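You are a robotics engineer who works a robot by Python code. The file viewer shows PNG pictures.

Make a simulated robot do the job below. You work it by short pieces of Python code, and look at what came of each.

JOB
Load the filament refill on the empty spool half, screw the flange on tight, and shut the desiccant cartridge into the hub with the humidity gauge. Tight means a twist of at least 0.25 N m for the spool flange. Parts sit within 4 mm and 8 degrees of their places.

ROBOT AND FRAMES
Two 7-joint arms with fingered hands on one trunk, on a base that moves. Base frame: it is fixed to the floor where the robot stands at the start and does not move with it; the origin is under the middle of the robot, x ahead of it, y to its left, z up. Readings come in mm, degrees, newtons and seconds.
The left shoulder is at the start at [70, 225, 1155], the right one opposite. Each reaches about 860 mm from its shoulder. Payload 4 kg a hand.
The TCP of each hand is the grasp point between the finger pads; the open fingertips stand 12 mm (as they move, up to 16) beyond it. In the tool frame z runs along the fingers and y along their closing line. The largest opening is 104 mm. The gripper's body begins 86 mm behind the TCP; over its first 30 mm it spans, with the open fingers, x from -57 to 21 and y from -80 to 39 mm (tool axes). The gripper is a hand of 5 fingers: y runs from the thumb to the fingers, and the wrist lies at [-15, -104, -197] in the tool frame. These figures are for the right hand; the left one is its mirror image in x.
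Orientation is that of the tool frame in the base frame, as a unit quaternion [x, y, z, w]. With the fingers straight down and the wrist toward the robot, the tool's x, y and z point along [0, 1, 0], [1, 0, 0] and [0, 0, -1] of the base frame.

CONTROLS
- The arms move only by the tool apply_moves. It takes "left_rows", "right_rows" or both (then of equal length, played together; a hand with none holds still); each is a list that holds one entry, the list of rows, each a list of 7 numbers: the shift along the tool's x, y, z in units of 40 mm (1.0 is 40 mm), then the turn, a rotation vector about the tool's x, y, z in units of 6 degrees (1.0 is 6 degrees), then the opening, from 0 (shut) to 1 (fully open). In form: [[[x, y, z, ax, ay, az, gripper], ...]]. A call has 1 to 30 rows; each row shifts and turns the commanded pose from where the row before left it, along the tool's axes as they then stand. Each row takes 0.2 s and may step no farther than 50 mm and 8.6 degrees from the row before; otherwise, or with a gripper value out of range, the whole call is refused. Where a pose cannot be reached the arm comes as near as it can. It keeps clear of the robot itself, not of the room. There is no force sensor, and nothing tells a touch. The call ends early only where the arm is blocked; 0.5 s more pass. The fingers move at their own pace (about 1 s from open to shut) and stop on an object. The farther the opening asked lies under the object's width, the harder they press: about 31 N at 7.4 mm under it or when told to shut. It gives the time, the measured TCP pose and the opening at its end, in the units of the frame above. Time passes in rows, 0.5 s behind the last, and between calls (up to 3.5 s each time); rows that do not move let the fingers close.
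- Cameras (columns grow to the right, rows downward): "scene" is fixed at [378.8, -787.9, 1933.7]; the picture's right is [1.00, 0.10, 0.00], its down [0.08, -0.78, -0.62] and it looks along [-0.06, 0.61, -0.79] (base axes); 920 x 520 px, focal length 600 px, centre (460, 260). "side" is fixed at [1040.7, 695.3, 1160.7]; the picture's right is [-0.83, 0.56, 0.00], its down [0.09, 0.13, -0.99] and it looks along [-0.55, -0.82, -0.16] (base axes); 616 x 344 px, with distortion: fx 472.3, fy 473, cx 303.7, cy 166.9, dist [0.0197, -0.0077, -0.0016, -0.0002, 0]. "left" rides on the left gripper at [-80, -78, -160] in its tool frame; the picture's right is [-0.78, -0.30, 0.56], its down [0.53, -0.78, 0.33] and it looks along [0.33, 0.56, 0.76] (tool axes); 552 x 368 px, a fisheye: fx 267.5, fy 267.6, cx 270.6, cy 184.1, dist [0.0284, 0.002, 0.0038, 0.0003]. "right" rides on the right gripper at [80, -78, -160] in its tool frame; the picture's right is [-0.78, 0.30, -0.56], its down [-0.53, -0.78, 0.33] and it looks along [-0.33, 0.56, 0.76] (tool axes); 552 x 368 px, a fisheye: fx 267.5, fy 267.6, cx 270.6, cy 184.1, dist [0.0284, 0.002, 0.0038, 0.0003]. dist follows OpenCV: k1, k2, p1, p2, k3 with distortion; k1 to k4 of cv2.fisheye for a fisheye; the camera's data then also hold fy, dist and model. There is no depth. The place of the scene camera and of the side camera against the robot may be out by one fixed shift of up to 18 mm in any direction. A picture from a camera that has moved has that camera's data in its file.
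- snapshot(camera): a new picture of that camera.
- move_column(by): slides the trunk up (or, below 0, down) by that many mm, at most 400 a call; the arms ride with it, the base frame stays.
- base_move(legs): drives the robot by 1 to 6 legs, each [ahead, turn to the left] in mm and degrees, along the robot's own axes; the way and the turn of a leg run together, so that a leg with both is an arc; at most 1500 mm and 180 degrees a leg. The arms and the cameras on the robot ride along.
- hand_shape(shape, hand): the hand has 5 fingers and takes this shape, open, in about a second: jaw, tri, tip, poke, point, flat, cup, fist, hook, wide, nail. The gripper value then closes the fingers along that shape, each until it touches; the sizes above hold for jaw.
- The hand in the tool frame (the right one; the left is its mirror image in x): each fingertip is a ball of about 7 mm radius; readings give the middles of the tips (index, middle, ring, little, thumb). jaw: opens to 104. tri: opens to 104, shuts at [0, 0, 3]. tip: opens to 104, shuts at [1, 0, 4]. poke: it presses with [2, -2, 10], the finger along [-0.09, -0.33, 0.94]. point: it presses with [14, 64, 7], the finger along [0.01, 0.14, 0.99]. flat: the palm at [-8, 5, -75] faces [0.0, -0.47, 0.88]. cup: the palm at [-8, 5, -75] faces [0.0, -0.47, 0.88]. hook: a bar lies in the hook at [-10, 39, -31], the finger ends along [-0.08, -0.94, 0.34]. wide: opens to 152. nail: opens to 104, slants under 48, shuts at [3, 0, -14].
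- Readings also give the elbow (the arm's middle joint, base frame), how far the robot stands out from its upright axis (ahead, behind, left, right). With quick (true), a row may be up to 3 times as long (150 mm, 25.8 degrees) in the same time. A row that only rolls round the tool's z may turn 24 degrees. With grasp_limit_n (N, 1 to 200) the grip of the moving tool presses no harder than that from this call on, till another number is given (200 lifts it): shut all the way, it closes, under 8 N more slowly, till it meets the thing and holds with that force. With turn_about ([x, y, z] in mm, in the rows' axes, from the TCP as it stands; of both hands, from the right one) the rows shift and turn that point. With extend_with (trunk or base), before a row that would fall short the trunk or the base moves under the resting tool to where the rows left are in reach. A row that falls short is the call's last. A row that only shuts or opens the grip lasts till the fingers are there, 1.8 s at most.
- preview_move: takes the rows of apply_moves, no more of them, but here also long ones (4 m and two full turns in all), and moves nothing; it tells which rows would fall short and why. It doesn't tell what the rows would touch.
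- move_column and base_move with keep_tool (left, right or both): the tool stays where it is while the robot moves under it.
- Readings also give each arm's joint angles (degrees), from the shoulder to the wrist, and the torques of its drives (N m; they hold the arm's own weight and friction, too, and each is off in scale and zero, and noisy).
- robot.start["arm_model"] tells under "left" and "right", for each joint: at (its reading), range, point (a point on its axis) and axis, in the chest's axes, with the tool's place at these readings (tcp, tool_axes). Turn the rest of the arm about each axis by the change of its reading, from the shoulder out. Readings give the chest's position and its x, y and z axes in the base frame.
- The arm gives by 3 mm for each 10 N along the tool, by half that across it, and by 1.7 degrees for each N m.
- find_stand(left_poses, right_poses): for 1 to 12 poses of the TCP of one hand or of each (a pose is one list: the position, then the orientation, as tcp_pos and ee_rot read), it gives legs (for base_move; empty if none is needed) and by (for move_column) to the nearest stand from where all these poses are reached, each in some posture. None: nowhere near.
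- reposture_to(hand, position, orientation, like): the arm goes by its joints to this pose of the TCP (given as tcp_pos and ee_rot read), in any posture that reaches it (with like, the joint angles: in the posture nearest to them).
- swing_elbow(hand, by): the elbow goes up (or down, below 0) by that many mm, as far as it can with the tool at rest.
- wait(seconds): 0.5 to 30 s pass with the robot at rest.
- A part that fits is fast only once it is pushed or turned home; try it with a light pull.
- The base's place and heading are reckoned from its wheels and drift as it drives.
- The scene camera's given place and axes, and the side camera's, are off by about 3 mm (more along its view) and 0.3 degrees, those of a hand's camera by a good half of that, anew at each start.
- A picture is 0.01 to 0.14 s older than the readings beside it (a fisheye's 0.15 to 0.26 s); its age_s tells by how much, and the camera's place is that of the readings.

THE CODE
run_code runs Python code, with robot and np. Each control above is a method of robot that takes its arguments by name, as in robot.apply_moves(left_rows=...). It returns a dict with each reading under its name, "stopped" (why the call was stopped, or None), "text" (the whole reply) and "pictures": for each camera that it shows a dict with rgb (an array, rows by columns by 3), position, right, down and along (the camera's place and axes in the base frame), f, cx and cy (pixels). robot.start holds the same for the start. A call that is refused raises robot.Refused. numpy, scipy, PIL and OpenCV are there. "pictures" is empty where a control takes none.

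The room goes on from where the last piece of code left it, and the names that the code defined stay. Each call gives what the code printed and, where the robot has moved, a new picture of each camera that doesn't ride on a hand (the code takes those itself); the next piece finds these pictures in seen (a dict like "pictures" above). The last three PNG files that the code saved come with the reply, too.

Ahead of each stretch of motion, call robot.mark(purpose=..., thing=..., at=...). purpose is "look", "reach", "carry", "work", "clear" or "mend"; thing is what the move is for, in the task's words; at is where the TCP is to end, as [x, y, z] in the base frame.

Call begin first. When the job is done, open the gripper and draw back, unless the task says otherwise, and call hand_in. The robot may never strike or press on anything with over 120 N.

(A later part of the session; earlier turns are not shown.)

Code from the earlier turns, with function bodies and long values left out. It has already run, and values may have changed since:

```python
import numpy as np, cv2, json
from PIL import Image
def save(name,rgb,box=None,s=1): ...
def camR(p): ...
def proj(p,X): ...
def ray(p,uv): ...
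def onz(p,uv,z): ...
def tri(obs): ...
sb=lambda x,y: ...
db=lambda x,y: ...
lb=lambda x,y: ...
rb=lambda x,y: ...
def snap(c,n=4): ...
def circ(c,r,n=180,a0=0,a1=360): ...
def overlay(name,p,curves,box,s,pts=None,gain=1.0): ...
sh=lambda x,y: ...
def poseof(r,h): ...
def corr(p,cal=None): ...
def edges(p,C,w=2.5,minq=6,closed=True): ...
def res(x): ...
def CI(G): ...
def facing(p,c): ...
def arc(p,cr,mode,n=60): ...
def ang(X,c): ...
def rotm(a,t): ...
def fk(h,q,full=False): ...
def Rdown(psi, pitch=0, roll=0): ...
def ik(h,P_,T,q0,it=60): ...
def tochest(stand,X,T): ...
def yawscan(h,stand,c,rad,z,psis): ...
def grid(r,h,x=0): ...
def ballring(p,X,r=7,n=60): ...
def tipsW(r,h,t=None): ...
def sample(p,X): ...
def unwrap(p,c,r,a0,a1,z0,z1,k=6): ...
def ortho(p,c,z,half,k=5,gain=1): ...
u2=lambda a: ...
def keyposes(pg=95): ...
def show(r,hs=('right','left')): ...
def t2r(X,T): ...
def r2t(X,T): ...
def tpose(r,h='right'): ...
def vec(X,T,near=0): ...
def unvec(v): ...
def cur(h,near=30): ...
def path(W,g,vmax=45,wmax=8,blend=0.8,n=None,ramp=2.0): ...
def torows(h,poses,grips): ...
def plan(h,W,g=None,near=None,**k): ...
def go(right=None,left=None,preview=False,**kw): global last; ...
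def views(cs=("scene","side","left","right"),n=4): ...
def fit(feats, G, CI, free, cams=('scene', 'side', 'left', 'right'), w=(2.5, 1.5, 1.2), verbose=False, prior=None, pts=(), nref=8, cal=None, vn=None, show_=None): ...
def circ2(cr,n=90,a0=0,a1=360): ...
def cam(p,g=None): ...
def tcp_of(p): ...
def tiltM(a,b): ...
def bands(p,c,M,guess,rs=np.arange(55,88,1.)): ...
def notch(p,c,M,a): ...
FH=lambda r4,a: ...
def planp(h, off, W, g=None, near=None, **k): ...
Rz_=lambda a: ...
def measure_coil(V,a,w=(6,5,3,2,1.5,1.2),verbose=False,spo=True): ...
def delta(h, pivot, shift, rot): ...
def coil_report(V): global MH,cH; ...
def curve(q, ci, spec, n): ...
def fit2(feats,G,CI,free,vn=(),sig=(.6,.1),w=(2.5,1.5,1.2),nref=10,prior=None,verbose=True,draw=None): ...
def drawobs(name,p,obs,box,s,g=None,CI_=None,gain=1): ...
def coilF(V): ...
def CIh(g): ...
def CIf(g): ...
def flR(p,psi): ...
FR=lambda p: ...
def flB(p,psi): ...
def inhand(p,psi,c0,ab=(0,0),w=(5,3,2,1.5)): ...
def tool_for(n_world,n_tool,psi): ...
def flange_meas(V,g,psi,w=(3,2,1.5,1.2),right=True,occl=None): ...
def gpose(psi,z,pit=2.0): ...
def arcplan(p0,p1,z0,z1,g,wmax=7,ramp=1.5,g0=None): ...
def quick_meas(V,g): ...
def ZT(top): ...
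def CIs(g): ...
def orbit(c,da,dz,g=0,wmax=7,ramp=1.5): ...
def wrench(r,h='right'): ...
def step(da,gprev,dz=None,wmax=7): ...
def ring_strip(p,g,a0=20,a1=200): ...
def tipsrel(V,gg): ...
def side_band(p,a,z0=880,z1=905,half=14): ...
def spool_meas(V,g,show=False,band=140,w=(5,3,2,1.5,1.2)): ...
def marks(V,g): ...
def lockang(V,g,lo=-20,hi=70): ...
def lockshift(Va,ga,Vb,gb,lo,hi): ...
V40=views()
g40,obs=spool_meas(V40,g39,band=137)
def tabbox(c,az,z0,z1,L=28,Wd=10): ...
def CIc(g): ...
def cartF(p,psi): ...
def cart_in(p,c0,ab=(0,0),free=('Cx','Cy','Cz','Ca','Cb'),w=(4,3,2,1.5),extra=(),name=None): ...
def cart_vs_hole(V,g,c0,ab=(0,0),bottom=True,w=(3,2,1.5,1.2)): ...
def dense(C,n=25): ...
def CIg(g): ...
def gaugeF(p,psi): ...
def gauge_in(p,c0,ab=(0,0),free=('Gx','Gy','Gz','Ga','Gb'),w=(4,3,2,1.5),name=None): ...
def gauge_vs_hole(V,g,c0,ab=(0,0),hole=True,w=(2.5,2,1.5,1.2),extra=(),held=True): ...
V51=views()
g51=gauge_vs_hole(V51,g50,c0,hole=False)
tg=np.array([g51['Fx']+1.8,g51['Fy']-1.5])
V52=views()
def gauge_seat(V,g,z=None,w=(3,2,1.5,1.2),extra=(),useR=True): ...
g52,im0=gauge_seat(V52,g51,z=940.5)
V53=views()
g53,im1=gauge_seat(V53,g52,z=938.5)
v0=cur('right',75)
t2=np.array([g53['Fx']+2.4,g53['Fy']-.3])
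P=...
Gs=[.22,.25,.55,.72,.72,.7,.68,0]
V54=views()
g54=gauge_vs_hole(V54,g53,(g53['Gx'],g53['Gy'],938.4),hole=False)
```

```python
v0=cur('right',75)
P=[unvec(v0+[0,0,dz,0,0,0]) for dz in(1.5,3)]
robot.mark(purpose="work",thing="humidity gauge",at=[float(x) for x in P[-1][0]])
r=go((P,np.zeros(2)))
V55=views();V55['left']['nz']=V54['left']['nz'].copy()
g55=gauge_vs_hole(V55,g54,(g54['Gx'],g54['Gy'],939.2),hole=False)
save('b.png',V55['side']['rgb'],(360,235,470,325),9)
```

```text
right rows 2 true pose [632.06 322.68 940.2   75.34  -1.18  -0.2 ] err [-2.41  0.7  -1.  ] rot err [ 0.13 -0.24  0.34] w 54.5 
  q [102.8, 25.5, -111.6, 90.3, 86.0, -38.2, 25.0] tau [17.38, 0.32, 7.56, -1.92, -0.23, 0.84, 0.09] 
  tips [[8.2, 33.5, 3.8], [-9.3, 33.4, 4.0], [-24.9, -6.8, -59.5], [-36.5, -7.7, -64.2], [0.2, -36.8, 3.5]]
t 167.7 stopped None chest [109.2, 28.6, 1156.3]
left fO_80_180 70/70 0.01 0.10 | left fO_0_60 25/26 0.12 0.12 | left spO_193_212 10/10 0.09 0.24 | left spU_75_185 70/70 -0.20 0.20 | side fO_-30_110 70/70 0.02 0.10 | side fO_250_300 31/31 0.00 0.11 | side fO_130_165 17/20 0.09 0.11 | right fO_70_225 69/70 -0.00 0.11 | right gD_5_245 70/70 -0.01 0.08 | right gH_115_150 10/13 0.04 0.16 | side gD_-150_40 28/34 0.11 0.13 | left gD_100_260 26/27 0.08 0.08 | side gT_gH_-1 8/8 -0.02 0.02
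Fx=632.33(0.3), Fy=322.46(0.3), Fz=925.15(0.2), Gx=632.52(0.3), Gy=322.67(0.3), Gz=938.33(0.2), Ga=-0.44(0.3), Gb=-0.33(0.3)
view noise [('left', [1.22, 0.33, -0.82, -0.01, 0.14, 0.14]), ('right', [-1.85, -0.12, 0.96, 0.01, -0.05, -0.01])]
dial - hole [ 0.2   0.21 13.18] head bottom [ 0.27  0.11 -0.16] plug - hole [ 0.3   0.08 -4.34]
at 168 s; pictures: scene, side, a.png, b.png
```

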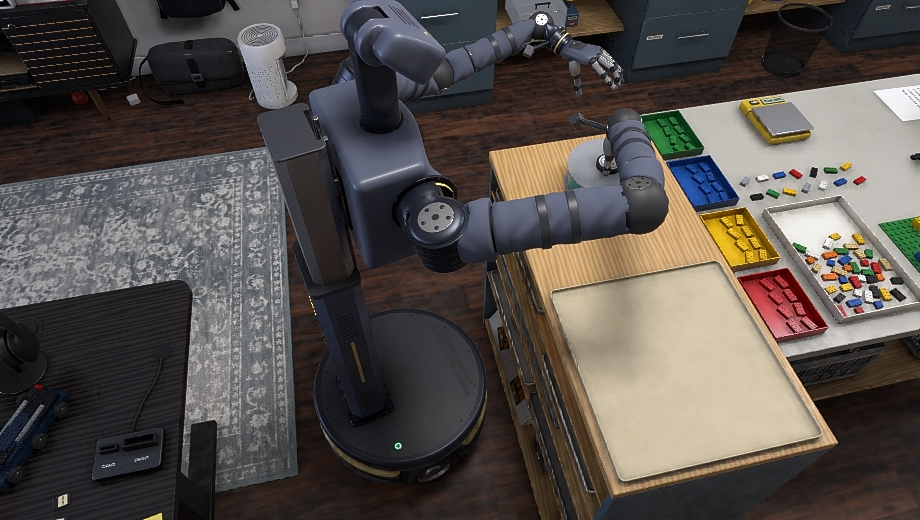

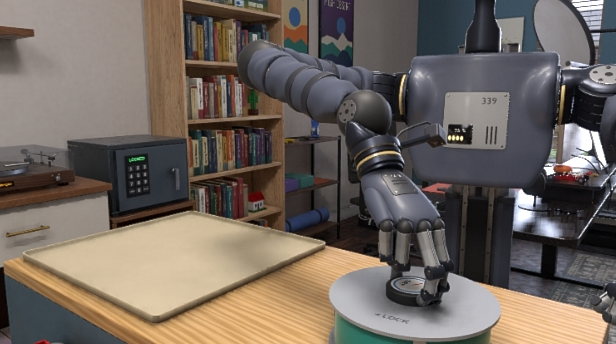

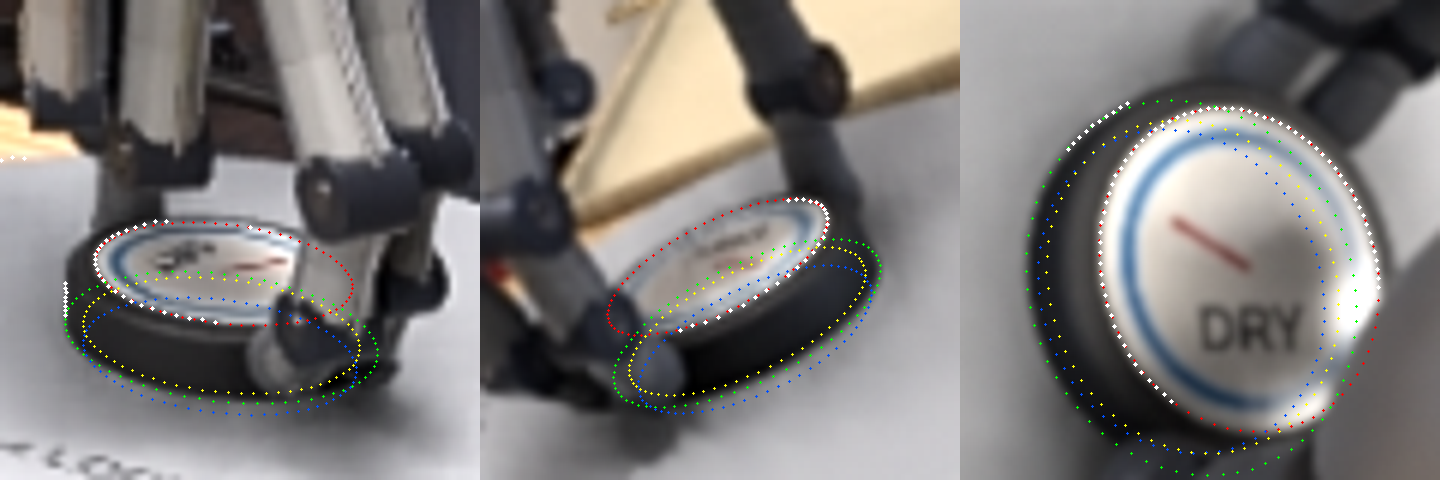

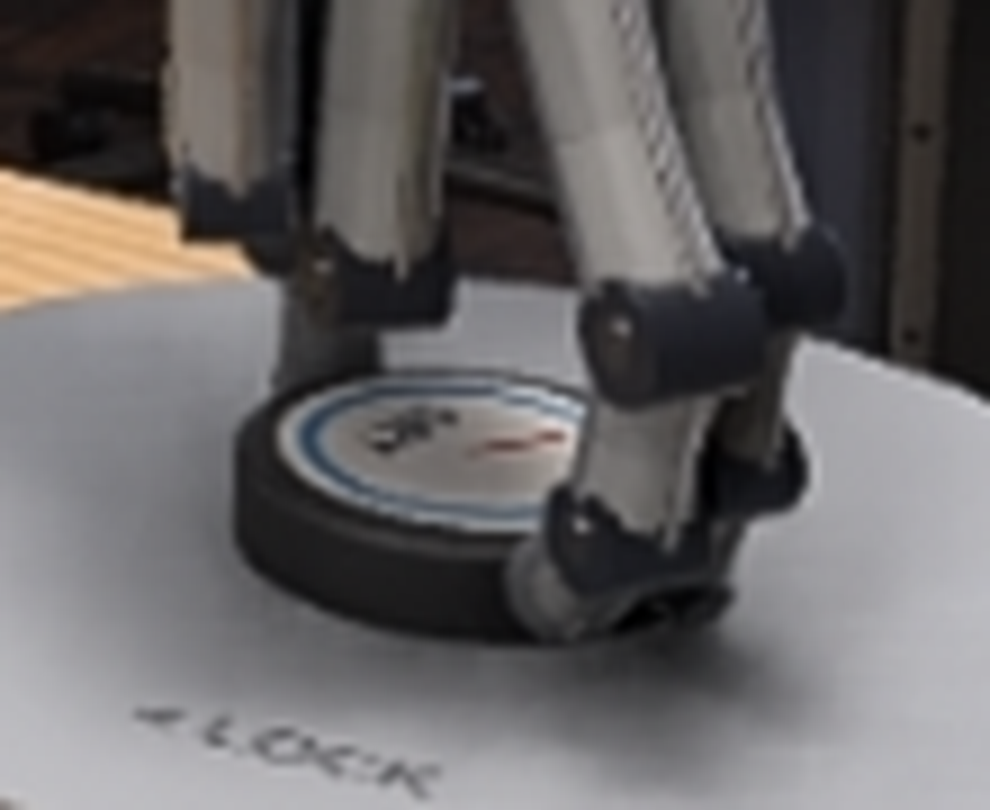

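```python
v0=cur('right',75);X,T=unvec(v0)
W=[v0+[0,0,30,0,0,0],[600,200,1020,75,-1,0],[570,90,1040,75,-1,0]]
pl=plan('right',W,[.9,1,1],vmax=36)
P=[(X,T)]+pl[0];Gs=np.r_[.8,np.maximum(pl[1],.85)]
robot.mark(purpose="clear",thing="humidity gauge",at=[570.,90.,1040.])
r=go((P,Gs))
V56=views();V56['left']['nz']=V55['left']['nz'].copy()
g56,im=gauge_seat(V56,g55,useR=False)
spool_meas(V56,g56,band=138) if False else None
print('flange and coil marks against the tight state',lockshift(V40,g40,V56,g56,6,44))
Image.fromarray(im).save('a.png')
save('b.png',V56['left']['rgb'],(320,0,552,220),4)
s0=robot.start['pictures']['scene']['rgb'].astype(float);s1=V56['scene']['rgb']
Image.fromarray(np.clip(np.vstack([s0[80:520,440:920],s1[80:520,440:920]]),0,255).astype(np.uint8)).resize((720,1320)).save('c.png')
```

```text
right rows 11 true pose [ 567.27   91.39 1039.8    75.22   -1.08   -0.33] err [-2.75  1.36 -0.2 ] rot err [-0.   -0.34  0.22] w 101.8 
  q [122.5, 68.6, -109.4, 130.8, 94.2, -54.5, 18.8] tau [8.61, -4.81, 5.62, -1.94, -0.3, 0.63, 0.13] 
  tips [[9.4, 58.4, 2.2], [-7.6, 59.4, 3.4], [-25.0, -7.8, -56.7], [-35.9, -8.0, -62.2], [-0.7, -58.9, 2.0]]
t 171.2 stopped None chest [108.8, 29.0, 1156.3]
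Fx=632.16(0.4), Fy=322.40(0.3), Fz=925.13(0.2), Gx=632.54(0.4), Gy=322.61(0.4), Gz=938.14(0.2), Ga=-0.79(0.5), Gb=-0.66(0.5)
view noise [('left', [1.56, -0.35, -0.64, 0.0, 0.16, 0.19])]
dial - hole [ 0.37  0.21 13.02]
flange and coil marks against the tight state (np.float64(0.1), np.float64(0.97), np.float64(-0.1))
at 171 s; pictures: scene, side, a.png, b.png, c.png
```

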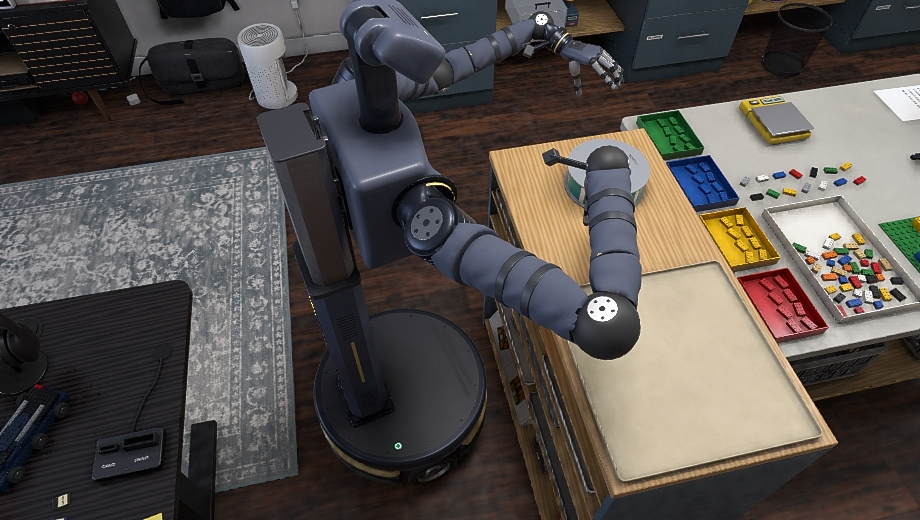

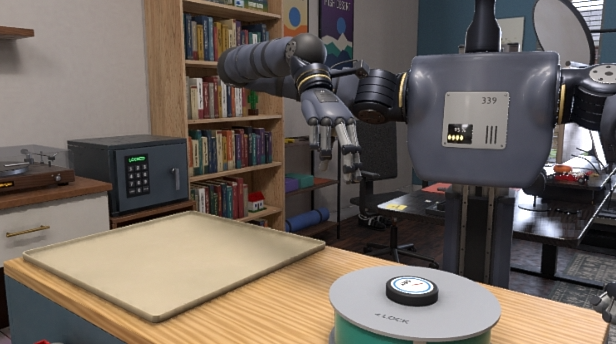

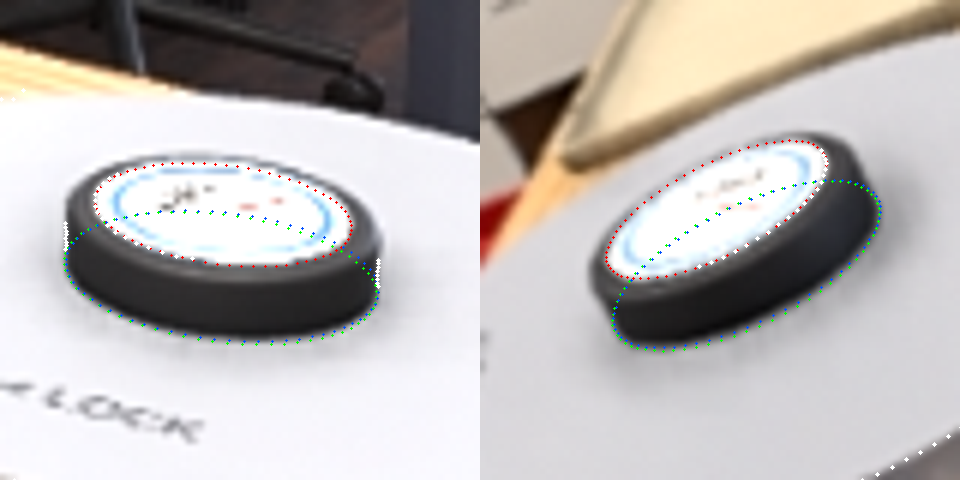

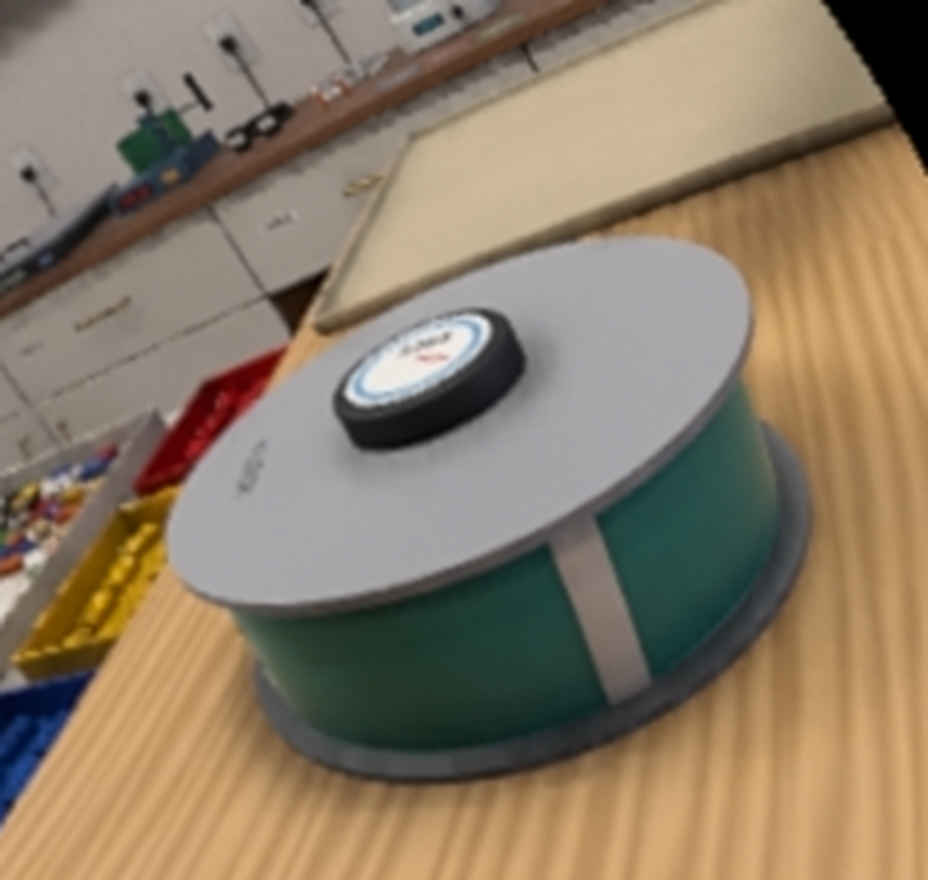

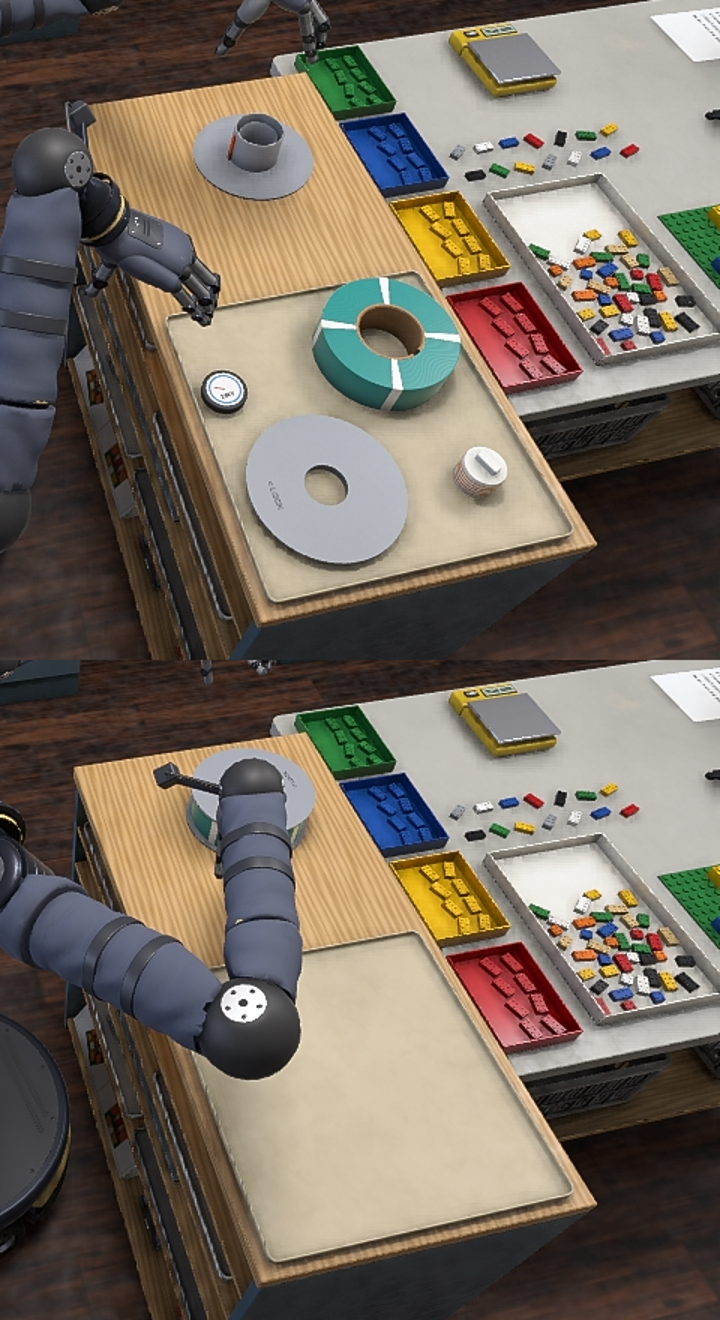

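Request:
hand_in()

```text
Handed in.
```

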